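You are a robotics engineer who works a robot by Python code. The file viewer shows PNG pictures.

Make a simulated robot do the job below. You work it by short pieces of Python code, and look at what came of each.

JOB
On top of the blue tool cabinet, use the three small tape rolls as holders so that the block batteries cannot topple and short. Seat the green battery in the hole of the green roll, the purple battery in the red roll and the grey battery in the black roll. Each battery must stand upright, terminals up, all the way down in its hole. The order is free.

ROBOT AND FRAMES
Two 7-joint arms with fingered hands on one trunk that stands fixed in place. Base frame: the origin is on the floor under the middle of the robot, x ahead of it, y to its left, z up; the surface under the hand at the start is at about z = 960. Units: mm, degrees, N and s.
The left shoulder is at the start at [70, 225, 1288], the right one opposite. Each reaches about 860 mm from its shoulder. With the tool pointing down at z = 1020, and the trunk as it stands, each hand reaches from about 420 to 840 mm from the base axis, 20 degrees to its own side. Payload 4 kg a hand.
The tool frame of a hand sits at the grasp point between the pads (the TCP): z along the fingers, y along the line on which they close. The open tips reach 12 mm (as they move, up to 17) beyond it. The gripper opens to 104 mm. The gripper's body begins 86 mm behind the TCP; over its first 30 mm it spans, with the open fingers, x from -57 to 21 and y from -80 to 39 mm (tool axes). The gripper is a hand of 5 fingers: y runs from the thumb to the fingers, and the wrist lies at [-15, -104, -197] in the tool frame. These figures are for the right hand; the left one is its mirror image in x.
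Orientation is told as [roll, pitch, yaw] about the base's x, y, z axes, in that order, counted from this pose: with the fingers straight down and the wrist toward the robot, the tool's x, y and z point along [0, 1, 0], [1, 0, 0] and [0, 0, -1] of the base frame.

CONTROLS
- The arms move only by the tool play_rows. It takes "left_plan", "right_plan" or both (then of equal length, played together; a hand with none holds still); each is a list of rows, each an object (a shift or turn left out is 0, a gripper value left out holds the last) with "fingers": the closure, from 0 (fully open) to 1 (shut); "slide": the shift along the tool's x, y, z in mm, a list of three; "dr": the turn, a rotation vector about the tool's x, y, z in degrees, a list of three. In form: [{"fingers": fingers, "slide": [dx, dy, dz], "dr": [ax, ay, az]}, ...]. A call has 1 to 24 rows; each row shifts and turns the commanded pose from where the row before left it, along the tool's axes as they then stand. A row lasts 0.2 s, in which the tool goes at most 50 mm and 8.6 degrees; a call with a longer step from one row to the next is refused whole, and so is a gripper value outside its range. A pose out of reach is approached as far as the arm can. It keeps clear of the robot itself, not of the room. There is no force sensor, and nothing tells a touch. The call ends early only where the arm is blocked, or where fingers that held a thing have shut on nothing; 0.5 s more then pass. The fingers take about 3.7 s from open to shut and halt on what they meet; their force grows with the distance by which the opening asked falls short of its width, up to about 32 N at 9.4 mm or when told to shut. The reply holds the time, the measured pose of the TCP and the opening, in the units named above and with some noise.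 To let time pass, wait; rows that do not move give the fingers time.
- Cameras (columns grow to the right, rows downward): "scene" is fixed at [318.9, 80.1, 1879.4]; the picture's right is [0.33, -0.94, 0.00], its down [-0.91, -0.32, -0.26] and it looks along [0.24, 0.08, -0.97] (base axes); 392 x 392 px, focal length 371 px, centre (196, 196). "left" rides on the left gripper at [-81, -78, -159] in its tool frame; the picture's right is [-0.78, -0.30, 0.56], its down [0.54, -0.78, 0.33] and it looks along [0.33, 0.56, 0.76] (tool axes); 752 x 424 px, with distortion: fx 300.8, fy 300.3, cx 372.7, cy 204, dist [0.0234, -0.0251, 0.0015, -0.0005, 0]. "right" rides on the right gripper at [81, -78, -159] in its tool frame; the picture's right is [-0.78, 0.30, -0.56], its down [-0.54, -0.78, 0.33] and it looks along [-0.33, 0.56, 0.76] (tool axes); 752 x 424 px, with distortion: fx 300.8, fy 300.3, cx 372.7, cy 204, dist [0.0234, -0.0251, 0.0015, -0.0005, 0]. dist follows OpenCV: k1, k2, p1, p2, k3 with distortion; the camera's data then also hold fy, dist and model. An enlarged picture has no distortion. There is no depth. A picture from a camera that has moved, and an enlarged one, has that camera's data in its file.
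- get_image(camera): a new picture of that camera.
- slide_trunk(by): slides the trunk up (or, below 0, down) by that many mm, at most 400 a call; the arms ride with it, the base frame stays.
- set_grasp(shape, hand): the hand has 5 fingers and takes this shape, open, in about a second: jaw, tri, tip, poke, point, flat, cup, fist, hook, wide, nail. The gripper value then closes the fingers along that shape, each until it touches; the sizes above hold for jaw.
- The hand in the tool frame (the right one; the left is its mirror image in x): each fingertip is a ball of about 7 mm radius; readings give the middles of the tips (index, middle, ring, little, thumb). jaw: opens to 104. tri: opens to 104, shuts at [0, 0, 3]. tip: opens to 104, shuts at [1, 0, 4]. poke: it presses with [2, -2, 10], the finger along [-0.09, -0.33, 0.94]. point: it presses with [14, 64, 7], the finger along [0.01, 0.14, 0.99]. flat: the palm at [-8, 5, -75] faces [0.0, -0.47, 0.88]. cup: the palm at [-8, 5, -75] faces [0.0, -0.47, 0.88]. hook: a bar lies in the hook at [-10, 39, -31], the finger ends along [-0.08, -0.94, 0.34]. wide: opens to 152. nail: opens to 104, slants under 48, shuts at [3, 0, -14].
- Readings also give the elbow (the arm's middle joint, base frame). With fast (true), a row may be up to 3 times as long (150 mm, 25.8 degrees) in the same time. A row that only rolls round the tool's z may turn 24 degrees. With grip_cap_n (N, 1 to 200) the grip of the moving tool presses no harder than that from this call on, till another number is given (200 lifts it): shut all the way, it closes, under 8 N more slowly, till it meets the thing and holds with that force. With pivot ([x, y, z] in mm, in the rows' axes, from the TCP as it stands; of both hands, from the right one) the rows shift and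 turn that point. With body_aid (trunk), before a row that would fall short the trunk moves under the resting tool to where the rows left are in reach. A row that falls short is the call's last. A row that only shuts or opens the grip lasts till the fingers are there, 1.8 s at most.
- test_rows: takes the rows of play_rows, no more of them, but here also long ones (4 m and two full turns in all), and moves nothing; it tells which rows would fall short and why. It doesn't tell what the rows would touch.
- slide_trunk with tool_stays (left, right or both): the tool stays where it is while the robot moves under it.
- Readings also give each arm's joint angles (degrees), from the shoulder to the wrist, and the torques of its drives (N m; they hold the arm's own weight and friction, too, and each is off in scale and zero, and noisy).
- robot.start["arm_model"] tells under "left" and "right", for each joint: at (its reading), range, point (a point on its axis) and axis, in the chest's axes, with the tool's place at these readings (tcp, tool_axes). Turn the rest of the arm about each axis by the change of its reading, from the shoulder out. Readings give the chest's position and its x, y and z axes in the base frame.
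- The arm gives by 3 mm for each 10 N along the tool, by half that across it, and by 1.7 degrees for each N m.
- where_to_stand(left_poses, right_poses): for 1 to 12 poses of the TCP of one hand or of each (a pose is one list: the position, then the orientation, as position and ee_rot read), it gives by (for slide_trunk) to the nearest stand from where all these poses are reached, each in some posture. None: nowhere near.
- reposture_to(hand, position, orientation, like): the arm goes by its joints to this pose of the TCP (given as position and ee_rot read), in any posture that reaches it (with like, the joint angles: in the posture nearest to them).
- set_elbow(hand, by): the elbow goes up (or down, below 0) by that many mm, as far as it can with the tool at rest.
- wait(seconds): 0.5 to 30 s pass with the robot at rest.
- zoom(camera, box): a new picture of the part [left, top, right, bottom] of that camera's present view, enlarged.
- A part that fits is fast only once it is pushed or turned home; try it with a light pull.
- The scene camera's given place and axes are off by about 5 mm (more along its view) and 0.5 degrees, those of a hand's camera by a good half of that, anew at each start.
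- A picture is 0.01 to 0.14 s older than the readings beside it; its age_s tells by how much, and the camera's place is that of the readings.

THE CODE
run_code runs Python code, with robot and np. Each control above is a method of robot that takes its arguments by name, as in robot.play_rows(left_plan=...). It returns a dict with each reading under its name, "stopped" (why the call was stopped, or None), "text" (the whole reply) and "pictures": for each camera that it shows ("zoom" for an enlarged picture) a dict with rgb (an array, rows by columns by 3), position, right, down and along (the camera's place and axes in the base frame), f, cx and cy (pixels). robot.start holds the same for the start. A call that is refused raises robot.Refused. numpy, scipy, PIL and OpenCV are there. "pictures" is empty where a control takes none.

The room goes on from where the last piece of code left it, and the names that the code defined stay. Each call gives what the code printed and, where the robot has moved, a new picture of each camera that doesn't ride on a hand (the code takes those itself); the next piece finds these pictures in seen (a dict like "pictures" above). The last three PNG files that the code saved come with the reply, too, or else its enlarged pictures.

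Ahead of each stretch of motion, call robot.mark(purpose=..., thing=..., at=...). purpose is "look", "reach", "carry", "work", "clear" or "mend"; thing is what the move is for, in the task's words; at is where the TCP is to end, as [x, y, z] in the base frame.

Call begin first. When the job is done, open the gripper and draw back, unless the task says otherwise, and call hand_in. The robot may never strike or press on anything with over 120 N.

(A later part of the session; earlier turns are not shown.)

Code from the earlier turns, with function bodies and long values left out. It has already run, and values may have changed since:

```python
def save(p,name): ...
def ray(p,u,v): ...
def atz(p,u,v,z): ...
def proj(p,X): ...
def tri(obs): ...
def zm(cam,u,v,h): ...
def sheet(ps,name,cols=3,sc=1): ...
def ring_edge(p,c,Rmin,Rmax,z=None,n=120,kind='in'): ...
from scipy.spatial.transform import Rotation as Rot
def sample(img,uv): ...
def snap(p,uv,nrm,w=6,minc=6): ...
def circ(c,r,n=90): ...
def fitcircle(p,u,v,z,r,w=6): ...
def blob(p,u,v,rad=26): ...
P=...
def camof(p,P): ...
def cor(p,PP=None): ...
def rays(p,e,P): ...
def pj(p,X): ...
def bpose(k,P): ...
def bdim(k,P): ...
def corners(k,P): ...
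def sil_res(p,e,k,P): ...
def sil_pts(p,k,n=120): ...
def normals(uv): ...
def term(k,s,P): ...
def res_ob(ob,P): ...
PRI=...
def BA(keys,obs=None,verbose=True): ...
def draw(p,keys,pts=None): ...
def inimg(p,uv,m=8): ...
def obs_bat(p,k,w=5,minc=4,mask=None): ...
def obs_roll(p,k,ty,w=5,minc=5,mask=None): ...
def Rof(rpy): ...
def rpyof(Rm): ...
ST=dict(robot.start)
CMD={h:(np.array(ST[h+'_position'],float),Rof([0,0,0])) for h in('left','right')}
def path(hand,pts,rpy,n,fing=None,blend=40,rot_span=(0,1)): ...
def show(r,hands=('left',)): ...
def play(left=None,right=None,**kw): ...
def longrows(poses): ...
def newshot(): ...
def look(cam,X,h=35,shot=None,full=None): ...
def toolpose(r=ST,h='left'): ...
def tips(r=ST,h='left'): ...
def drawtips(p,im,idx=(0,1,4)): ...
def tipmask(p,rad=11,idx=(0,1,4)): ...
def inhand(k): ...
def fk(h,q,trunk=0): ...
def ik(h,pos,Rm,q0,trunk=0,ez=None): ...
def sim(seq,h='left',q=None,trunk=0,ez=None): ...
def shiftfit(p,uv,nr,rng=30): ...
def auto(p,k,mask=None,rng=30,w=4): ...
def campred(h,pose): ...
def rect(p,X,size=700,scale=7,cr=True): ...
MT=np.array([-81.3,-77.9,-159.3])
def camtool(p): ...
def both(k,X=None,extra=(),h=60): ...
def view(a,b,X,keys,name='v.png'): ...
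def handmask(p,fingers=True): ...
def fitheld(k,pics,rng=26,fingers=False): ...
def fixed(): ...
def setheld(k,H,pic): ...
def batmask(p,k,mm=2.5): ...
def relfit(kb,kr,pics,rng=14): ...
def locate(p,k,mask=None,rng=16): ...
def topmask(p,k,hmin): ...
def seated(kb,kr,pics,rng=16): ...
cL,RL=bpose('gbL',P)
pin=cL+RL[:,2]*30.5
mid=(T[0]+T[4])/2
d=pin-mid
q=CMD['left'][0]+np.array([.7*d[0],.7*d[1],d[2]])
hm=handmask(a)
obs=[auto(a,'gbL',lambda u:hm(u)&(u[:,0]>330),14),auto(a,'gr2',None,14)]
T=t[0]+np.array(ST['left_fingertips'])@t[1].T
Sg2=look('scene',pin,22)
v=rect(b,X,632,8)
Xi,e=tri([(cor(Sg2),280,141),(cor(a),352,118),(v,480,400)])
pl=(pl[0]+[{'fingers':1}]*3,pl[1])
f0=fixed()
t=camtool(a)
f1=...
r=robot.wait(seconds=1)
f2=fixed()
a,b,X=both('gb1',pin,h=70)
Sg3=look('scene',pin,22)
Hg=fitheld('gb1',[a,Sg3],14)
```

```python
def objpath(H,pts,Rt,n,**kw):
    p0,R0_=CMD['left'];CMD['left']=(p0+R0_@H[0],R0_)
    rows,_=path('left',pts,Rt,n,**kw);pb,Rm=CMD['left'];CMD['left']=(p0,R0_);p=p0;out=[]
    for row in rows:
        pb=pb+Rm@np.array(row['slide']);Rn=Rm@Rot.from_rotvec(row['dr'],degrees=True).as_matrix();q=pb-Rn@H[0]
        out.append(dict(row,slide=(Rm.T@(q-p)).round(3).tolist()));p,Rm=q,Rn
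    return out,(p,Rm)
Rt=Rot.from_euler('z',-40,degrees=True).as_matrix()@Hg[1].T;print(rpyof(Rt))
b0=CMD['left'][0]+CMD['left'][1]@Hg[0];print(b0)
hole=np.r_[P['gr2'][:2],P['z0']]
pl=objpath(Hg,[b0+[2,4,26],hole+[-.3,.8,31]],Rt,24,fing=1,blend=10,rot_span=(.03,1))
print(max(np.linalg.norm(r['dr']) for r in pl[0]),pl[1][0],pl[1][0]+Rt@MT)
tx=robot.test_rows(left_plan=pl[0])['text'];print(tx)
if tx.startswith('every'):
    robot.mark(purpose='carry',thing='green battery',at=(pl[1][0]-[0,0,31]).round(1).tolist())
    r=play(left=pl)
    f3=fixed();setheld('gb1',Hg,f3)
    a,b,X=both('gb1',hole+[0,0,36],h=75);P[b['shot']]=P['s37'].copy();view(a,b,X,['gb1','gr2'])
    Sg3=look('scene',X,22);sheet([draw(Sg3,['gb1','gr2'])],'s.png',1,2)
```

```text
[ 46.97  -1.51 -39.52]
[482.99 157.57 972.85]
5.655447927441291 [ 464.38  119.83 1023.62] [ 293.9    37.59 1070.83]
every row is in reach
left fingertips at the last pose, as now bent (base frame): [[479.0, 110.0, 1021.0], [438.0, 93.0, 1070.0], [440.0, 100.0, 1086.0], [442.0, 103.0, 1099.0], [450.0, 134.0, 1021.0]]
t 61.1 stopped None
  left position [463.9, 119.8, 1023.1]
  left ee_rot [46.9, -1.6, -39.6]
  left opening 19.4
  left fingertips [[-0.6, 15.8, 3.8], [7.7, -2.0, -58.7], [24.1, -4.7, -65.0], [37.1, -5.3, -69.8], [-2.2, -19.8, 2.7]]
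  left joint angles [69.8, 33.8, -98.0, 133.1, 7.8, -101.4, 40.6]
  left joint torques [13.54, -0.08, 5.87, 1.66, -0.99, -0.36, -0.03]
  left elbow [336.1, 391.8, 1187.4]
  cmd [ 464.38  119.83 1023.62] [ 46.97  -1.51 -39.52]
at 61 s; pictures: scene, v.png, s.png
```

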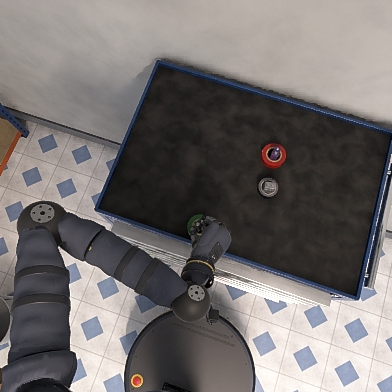

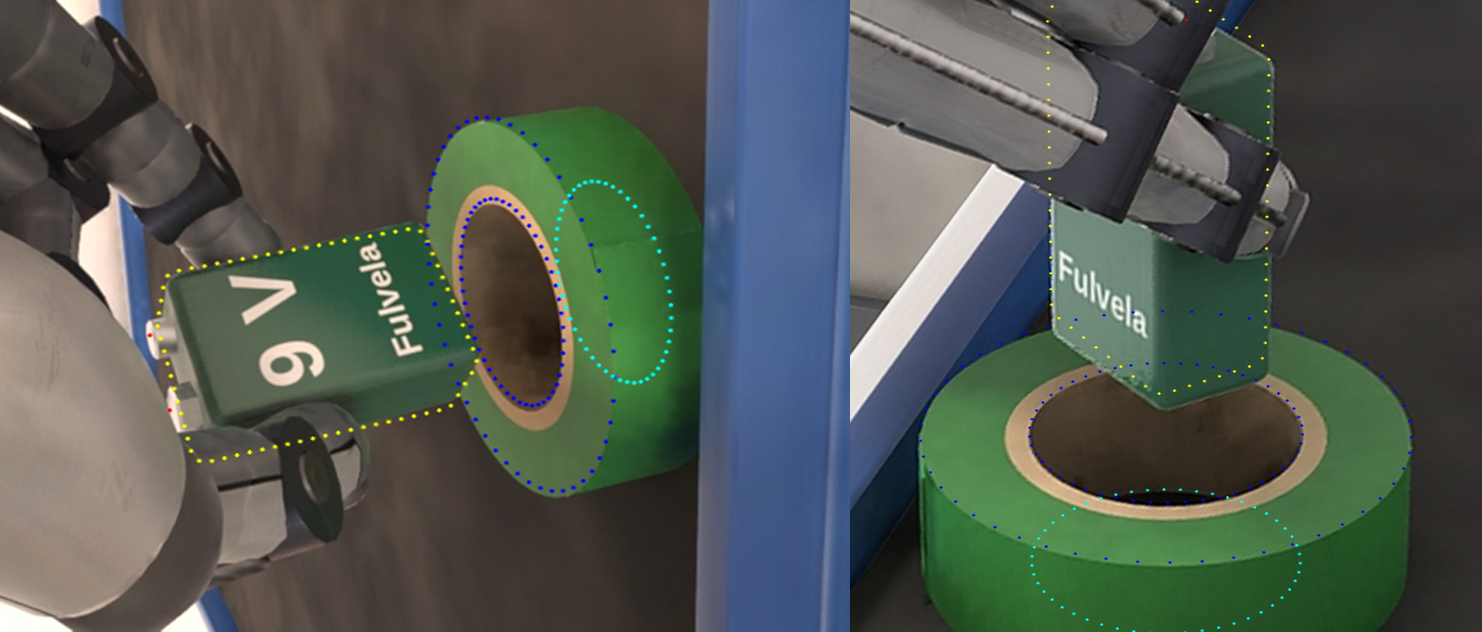

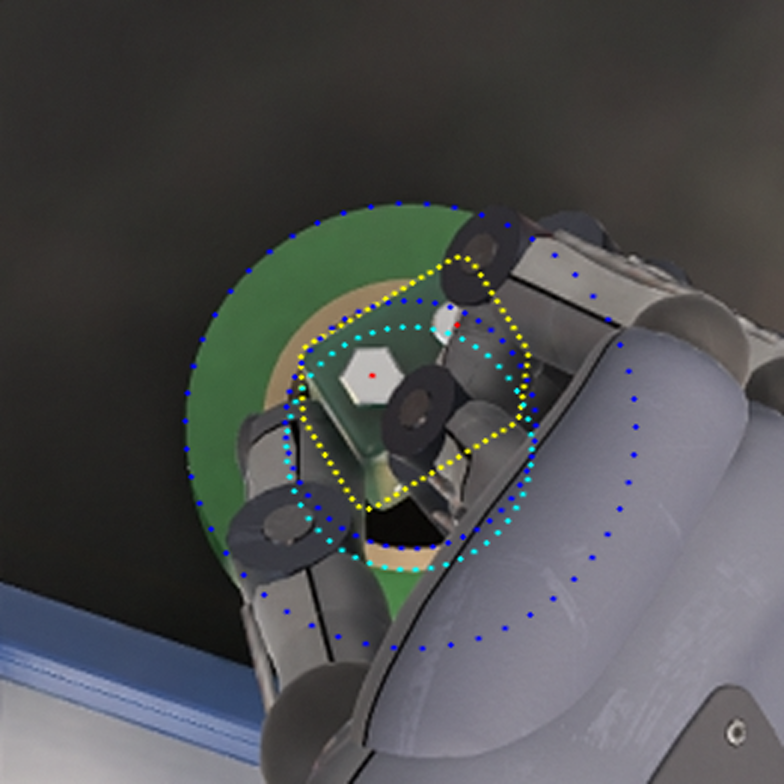

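```python
ro=[]
for p in(a,b): PRI[p['shot']]=(P[p['shot']].copy(),np.array([1.,1.,1.,.08,.08,.08]))
for w in(6,3):
    ro=[obs_roll(p,'gr2',ty,w,4,batmask(p,'gb1',3)) for p in(a,b) for ty in 'io'];BA([a['shot'],b['shot']],ro,w==3)
print([(len(o[2]),res_ob(o,P).mean().round(2),res_ob(o,P).std().round(2)) for o in ro])
PRI['gb1'][1][:3]=3
tm=topmask(b,'gb1',24)
for w in(9,5,3):
    obs=[obs_bat(a,'gb1',w,3,handmask(a,False)),obs_bat(b,'gb1',w,3,lambda u:~tm(u)),('h',Sg3,np.array([[185,187.5]]),'gb1')];BA(['gb1'],obs,w==3)
print([(len(o[2]),res_ob(o,P).std().round(2)) for o in obs])
c,Rb=bpose('gb1',P);print(c-hole,Rb[:,2]);view(a,b,X,['gb1','gr2'])
t=camtool(a);Hg=(t[1].T@(c-t[0]),t[1].T@Rb)
```

```text
cost 2.5
s55 [ 0.26 -0.78  0.29  0.02 -0.01 -0.03] +- [0.32 0.3  0.48 0.08 0.07 0.07]
s56 [ 1.93 -0.62 -0.29  0.04  0.03  0.02] +- [0.65 0.65 0.78 0.07 0.06 0.07]
[(49, np.float64(-0.02), np.float64(0.05)), (47, np.float64(0.03), np.float64(0.14)), (49, np.float64(0.04), np.float64(0.08)), (49, np.float64(-0.03), np.float64(0.07))]
cost 3.1
gb1 [465.59 120.12 991.05  -1.69  -2.16 -38.74] +- [0.16 0.18 0.13 0.45 0.38 1.07]
[(53, np.float64(0.14)), (41, np.float64(0.14)), (1, np.float64(0.02))]
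[-0.19 -2.15 31.23] [-0.01  0.05  1.  ]
at 61 s; pictures: v.png
```

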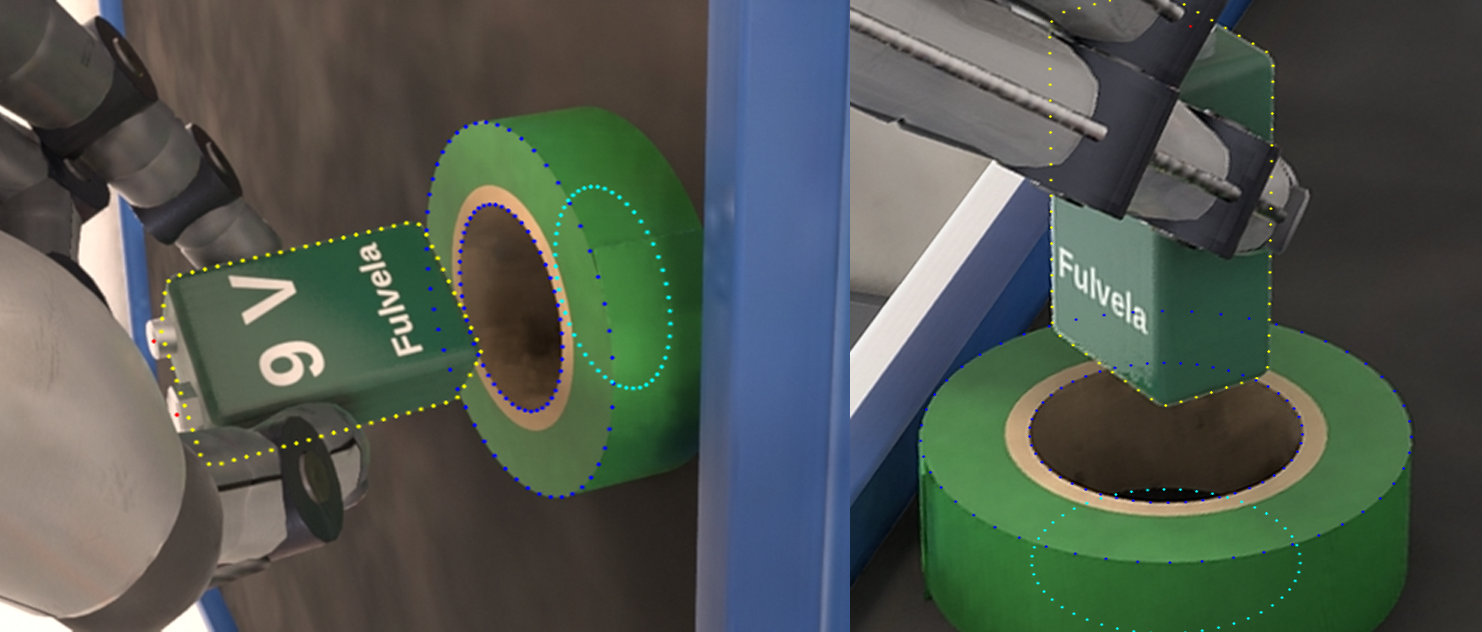

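```python
ax=np.cross(Rb[:,2],[0,0,1]);Rt=Rot.from_rotvec(ax*0.9).as_matrix()@CMD['left'][1]
b0=CMD['left'][0]+CMD['left'][1]@Hg[0]
r=play(left=objpath(Hg,[b0+[.2,2.1,-8.5]],Rt,4,fing=1))
def measure_green():
    global a,b,X,c,Rb
    f3=fixed();P[f3['shot']]=P['s55'].copy();setheld('gb1',Hg,f3);PRI['gb1'][1][:3]=3
    a,b,X=both('gb1',hole+[0,0,30],h=75);P[b['shot']]=P['s56'].copy();P[a['shot']]=P['s55'].copy()
    for p in(a,b): PRI[p['shot']]=(P[p['shot']].copy(),np.array([1.,1.,1.,.08,.08,.08]))
    for w in(7,3):
        ro=[obs_roll(p,'gr2',ty,w,4,batmask(p,'gb1',3)) for p in(a,b) for ty in 'io'];BA([a['shot'],b['shot']],ro,w==3)
    setheld('gb1',Hg,a);tm=topmask(b,'gb1',24)
    for w in(5,3):
        obs=[obs_bat(a,'gb1',w,3,handmask(a,False)),obs_bat(b,'gb1',w,3,lambda u:~tm(u))];BA(['gb1'],obs,w==3)
    c,Rb=bpose('gb1',P);print(c-hole,Rb[:,2]);view(a,b,X,['gb1','gr2'])
measure_green()
```

```text
t 62.3 stopped None
  left position [466.1, 120.5, 1013.8]
  left ee_rot [48.6, 0.3, -39.6]
  left opening 19.4
  left fingertips [[-0.6, 15.8, 3.8], [7.7, -2.0, -58.7], [24.1, -4.7, -65.0], [37.1, -5.3, -69.8], [-2.2, -19.8, 2.7]]
  left joint angles [70.1, 32.6, -100.1, 131.3, 7.6, -101.8, 40.2]
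  left joint torques [12.7, -0.3, 6.28, 2.05, -0.84, -0.28, -0.02]
  left elbow [337.2, 386.8, 1188.7]
  cmd [ 464.91  120.52 1015.01] [ 48.46   0.45 -39.54]
cost 3.3
s58 [-1.24  0.56 -0.14 -0.01 -0.06 -0.02] +- [0.31 0.29 0.53 0.08 0.07 0.07]
s59 [ 2.05 -0.59 -0.42  0.04  0.02  0.03] +- [0.68 0.66 0.79 0.07 0.06 0.07]
cost 1.9
gb1 [467.47 123.12 981.79   1.41  -0.87 -39.54] +- [0.24 0.2  0.13 1.09 0.66 1.04]
[ 1.69  0.86 21.97] [-0.03 -0.01  1.  ]
at 62 s; pictures: scene, v.png
```

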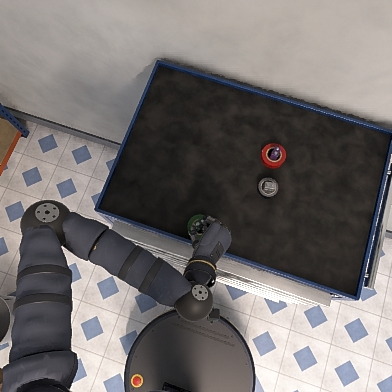

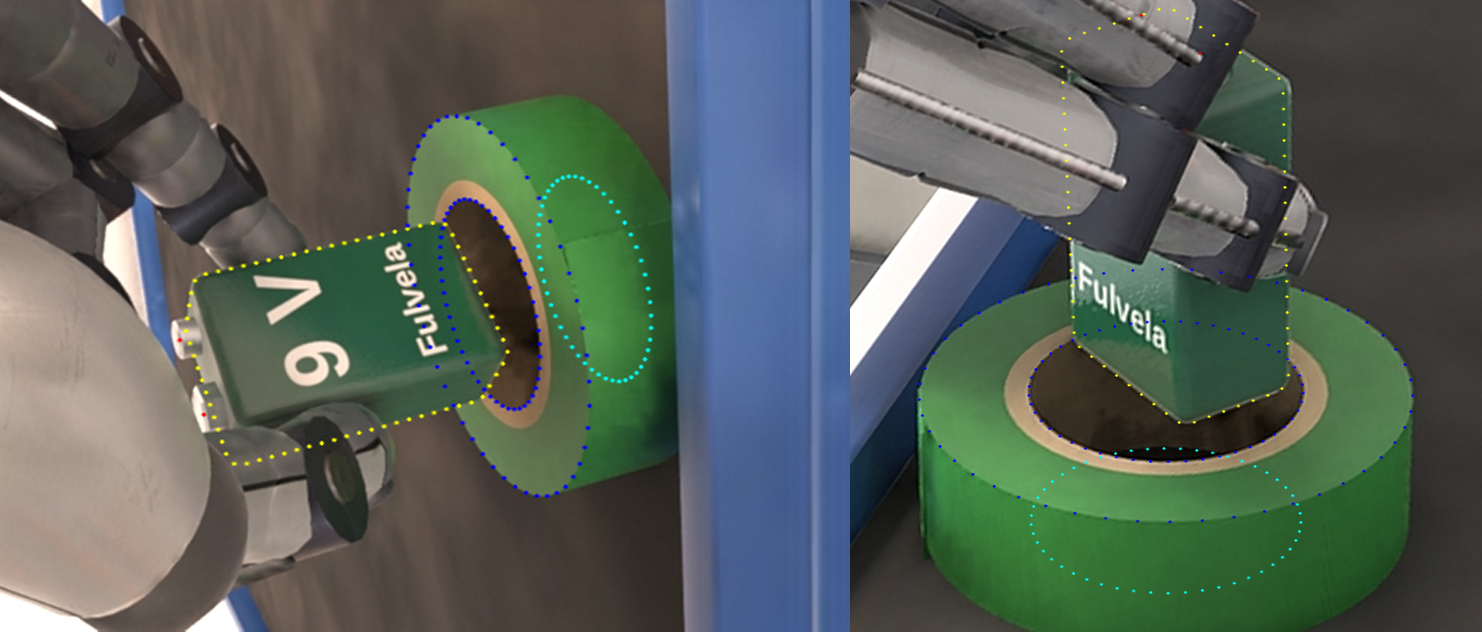

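```python
p0=CMD['left'][0].copy()
r=play(left=path('left',[p0+[-1.3,-.6,-1.5],p0+[-1.3,-.6,-21.3]],None,8,fing=1,blend=1))
f3=fixed();P[f3['shot']]=P['s58'].copy();setheld('gb1',Hg,f3)
a,b,X=both('gb1',hole+[0,0,28],h=75);P[b['shot']]=P['s59'].copy();P[a['shot']]=P['s58'].copy()
PRI[a['shot']]=(np.zeros(6),np.array([1.,1.,1.,.08,.08,.08]))
for w in(9,3):
    tm=topmask(a,'gb1',14);BA([a['shot']],[obs_roll(a,'gr2',ty,w,4,lambda u:~tm(u)&handmask(a)(u)) for ty in 'io'],w==3)
setheld('gb1',Hg,a);print(P['gb1'][:3]-hole,P['gb1'][3:]);view(a,b,X,['gb1','gr2'])
```

```text
t 64.3 stopped None
  left position [464.3, 121.2, 994.8]
  left ee_rot [48.4, 0.4, -39.6]
  left opening 20.8
  left fingertips [[-0.6, 15.8, 3.8], [7.7, -2.0, -58.7], [24.1, -4.7, -65.0], [37.1, -5.3, -69.8], [-0.8, -21.2, 2.5]]
  left joint angles [67.8, 32.5, -101.9, 129.6, 4.4, -100.4, 41.2]
  left joint torques [12.92, -0.47, 6.22, 1.99, -0.86, -0.37, -0.06]
  left elbow [335.6, 386.4, 1176.7]
  cmd [463.61 119.92 993.71] [ 48.46   0.45 -39.54]
cost 2.8
s61 [ 0.13 -0.48 -0.77  0.01 -0.02 -0.03] +- [0.27 0.29 0.59 0.08 0.07 0.08]
[0.17 1.29 1.26] [  0.15  -0.33 -38.77]
at 64 s; pictures: scene, v.png
```

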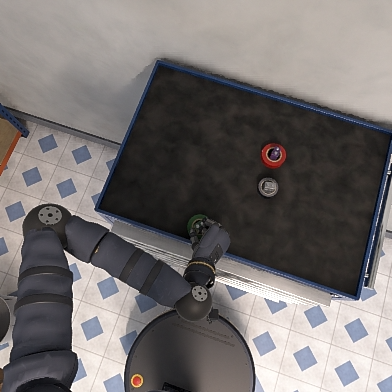

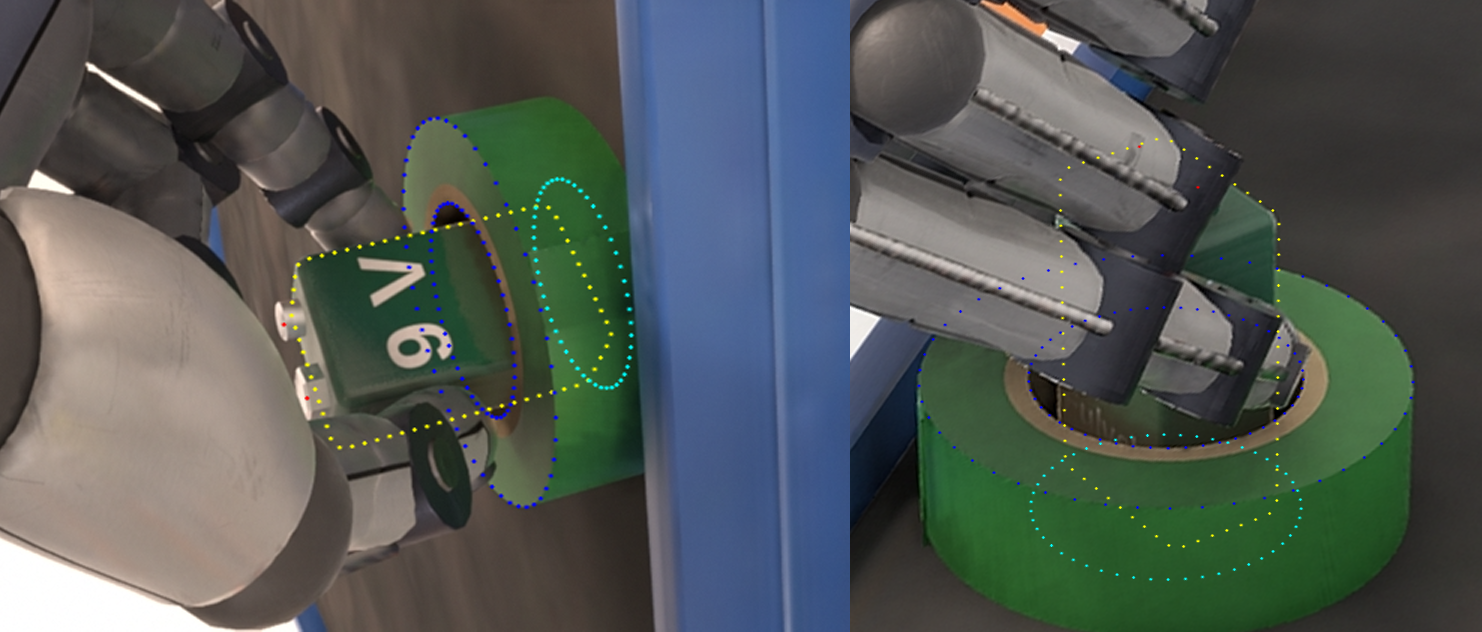

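```python
p0=CMD['left'][0].copy()
pl=path('left',[p0+[0,0,70],[480,290,1130]],[0,0,-15],16,fing=(.58,0),blend=30,rot_span=(.15,1))
tx=robot.test_rows(left_plan=pl[0])['text'];print(tx[:100])
sim([[464,125,1060,46,0,-38],[470,200,1095,25,0,-27],[480,290,1130,0,0,-15]])
if tx.startswith('every'):
    robot.mark(purpose='clear',thing='green battery',at=[480,290,1130])
    r=robot.play_rows(left_plan=[{'fingers':.58}]);print(r['left_opening'])
    r=play(left=pl)
    P['gb1']=np.r_[hole,0,0,-39];P['yb1']=np.r_[P['kr'][:2],P['z0'],0,0,-81]
    ims=[];FIN={}
    for kb,kr in(('gb1','gr2'),('pb1','rr'),('yb1','kr')):
        X=np.r_[P[kr][:2],985];a=look('left',X,40,newshot());b=look('right',X,40,newshot());P[b['shot']]=P['s59'].copy();s_=look('scene',X,20)
        FIN[kb]=(a,b,s_,X,kr);ims+=[rect(p,X,450,5.5) for p in(s_,a,b)]
    sheet(ims,'fin.png',3)
```

```text
every row is in reach
left fingertips at the last pose, as now bent (base frame): [[495.0, 285.0, 11
[464, 125, 1060, 46, 0, -38] [  74.   34.  -93.  135.   17. -105.   39.] 0.0 [ 342.  394. 1207.]
[470, 200, 1095, 25, 0, -27] [ 76.  55. -76. 136.  43. -90.  41.] 0.0 [ 270.  484. 1243.]
[480, 290, 1130, 0, 0, -15] [ 77.  77. -67. 125.  73. -68.  34.] 0.0 [ 161.  542. 1274.]
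42.4
t 69.7 stopped None
  left position [480.6, 290.4, 1129.7]
  left ee_rot [0.2, -0.1, -14.9]
  left opening 97.8
  left fingertips [[-0.4, 53.0, 3.7], [8.6, -4.1, -48.6], [24.7, -7.9, -55.6], [36.2, -7.7, -62.0], [-0.2, -58.7, 2.2]]
  left joint angles [72.6, 76.9, -63.3, 125.0, 71.9, -69.1, 34.5]
  left joint torques [9.43, 2.45, 7.05, -0.9, -0.34, 0.39, -0.07]
  left elbow [161.5, 541.2, 1268.5]
  cmd [ 480.  290. 1130.] [  0.   0. -15.]
at 70 s; pictures: scene, fin.png
```

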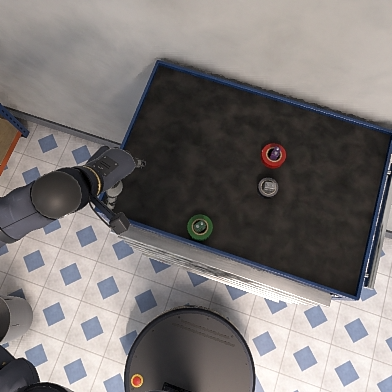

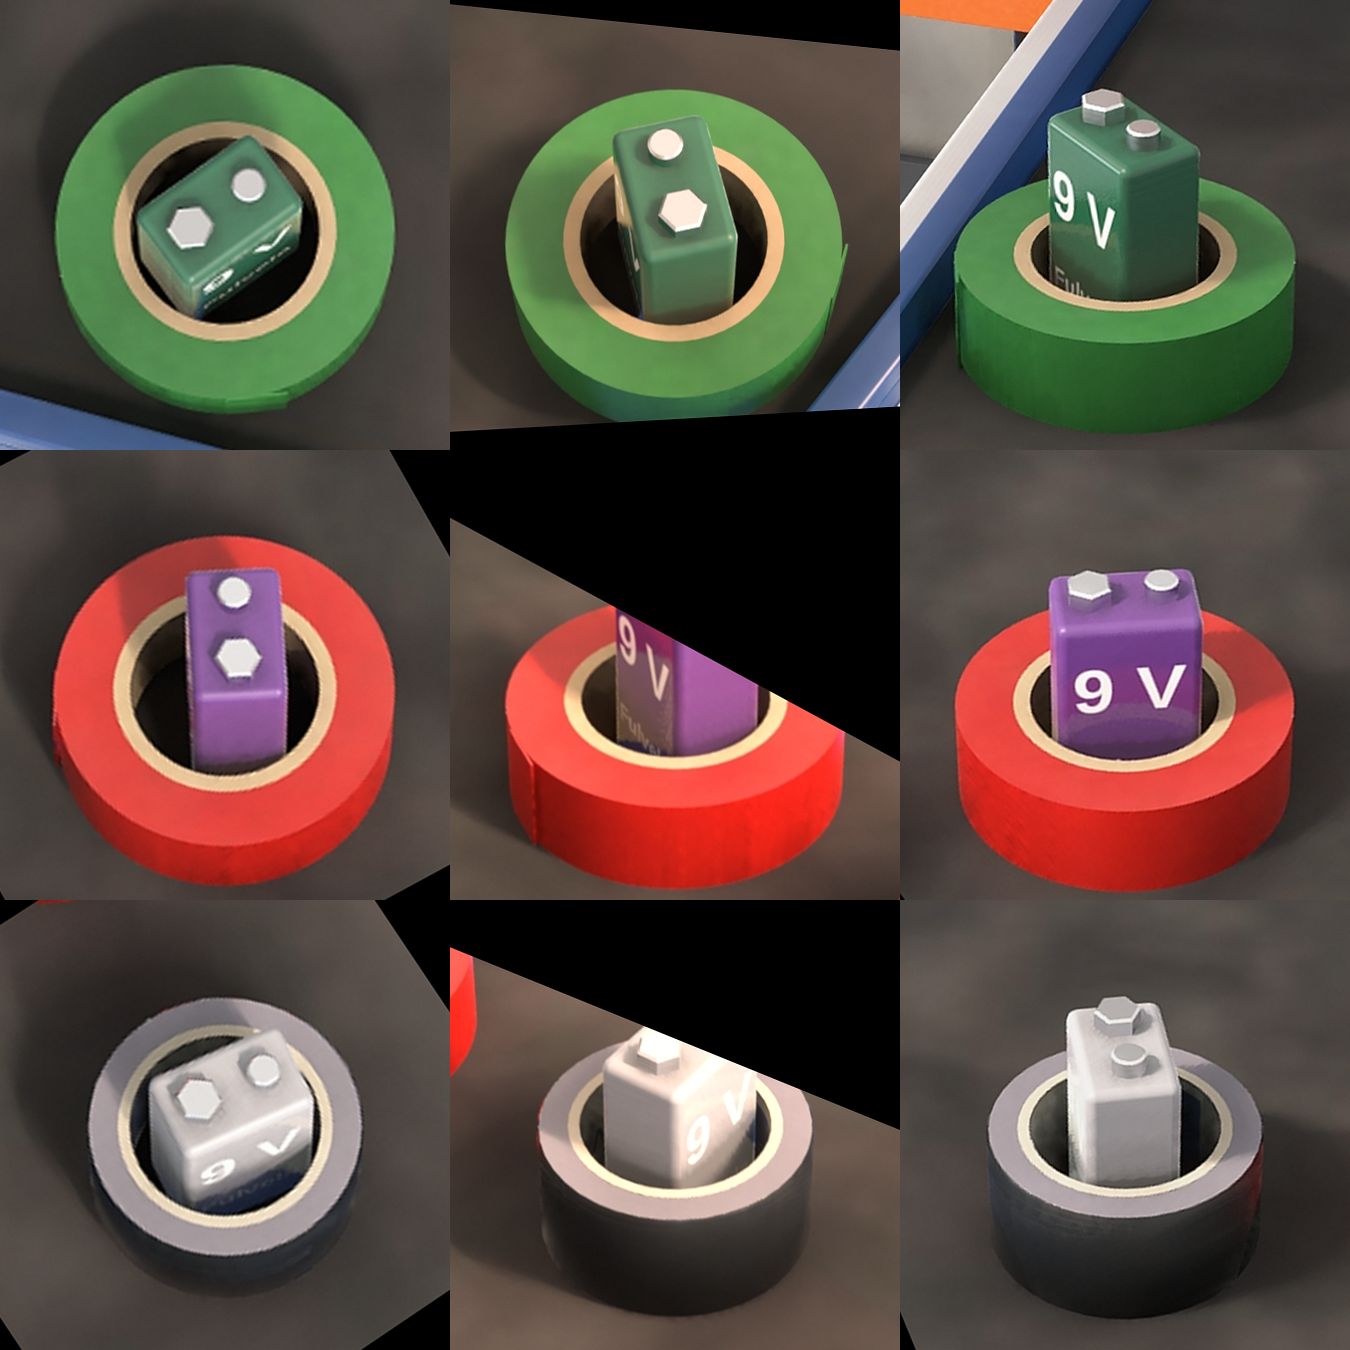

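```python
for kb,(a,b,s_,X,kr) in FIN.items():
    s_['shot']=newshot();seated(kb,kr,[s_,b]+([a] if kb=='gb1' else []))
print('green roll moved',np.linalg.norm(P['gr2'][:2]-P['gr'][:2]))
```

```text
gb1 S shift [-4  2] 48
gb1 R shift [-4  2] 33
gb1 L shift [0 4] 48
cost 2.1
gb1 [464.93 123.08 959.76  -0.15   0.12 -38.62] +- [0.39 0.34 0.19 0.47 0.69 0.54]
[(50, np.float64(0.08)), (35, np.float64(0.11)), (53, np.float64(0.09))] bottom-hole [-0.85  0.82 -0.06]
pb1 S shift [0 0] 58
pb1 R shift [0 0] 35
cost 1.0
pb1 [706.75  -0.84 959.71   0.04  -0.13  -8.07] +- [0.43 0.18 0.28 0.31 0.75 0.57]
[(60, np.float64(0.1)), (38, np.float64(0.07))] bottom-hole [-0.3  -2.03 -0.11]
yb1 S shift [2 4] 46
yb1 R shift [2 2] 38
cost 0.7
yb1 [615.52  -9.62 959.74   0.03  -0.18 -81.16] +- [0.52 0.59 0.32 0.81 1.01 0.62]
[(42, np.float64(0.1)), (38, np.float64(0.04))] bottom-hole [-0.36 -1.07 -0.07]
green roll moved 9.569094601578422
at 70 s; pictures: none, as the robot has not moved
```

Request:
hand_in()

```text
Handed in.
```

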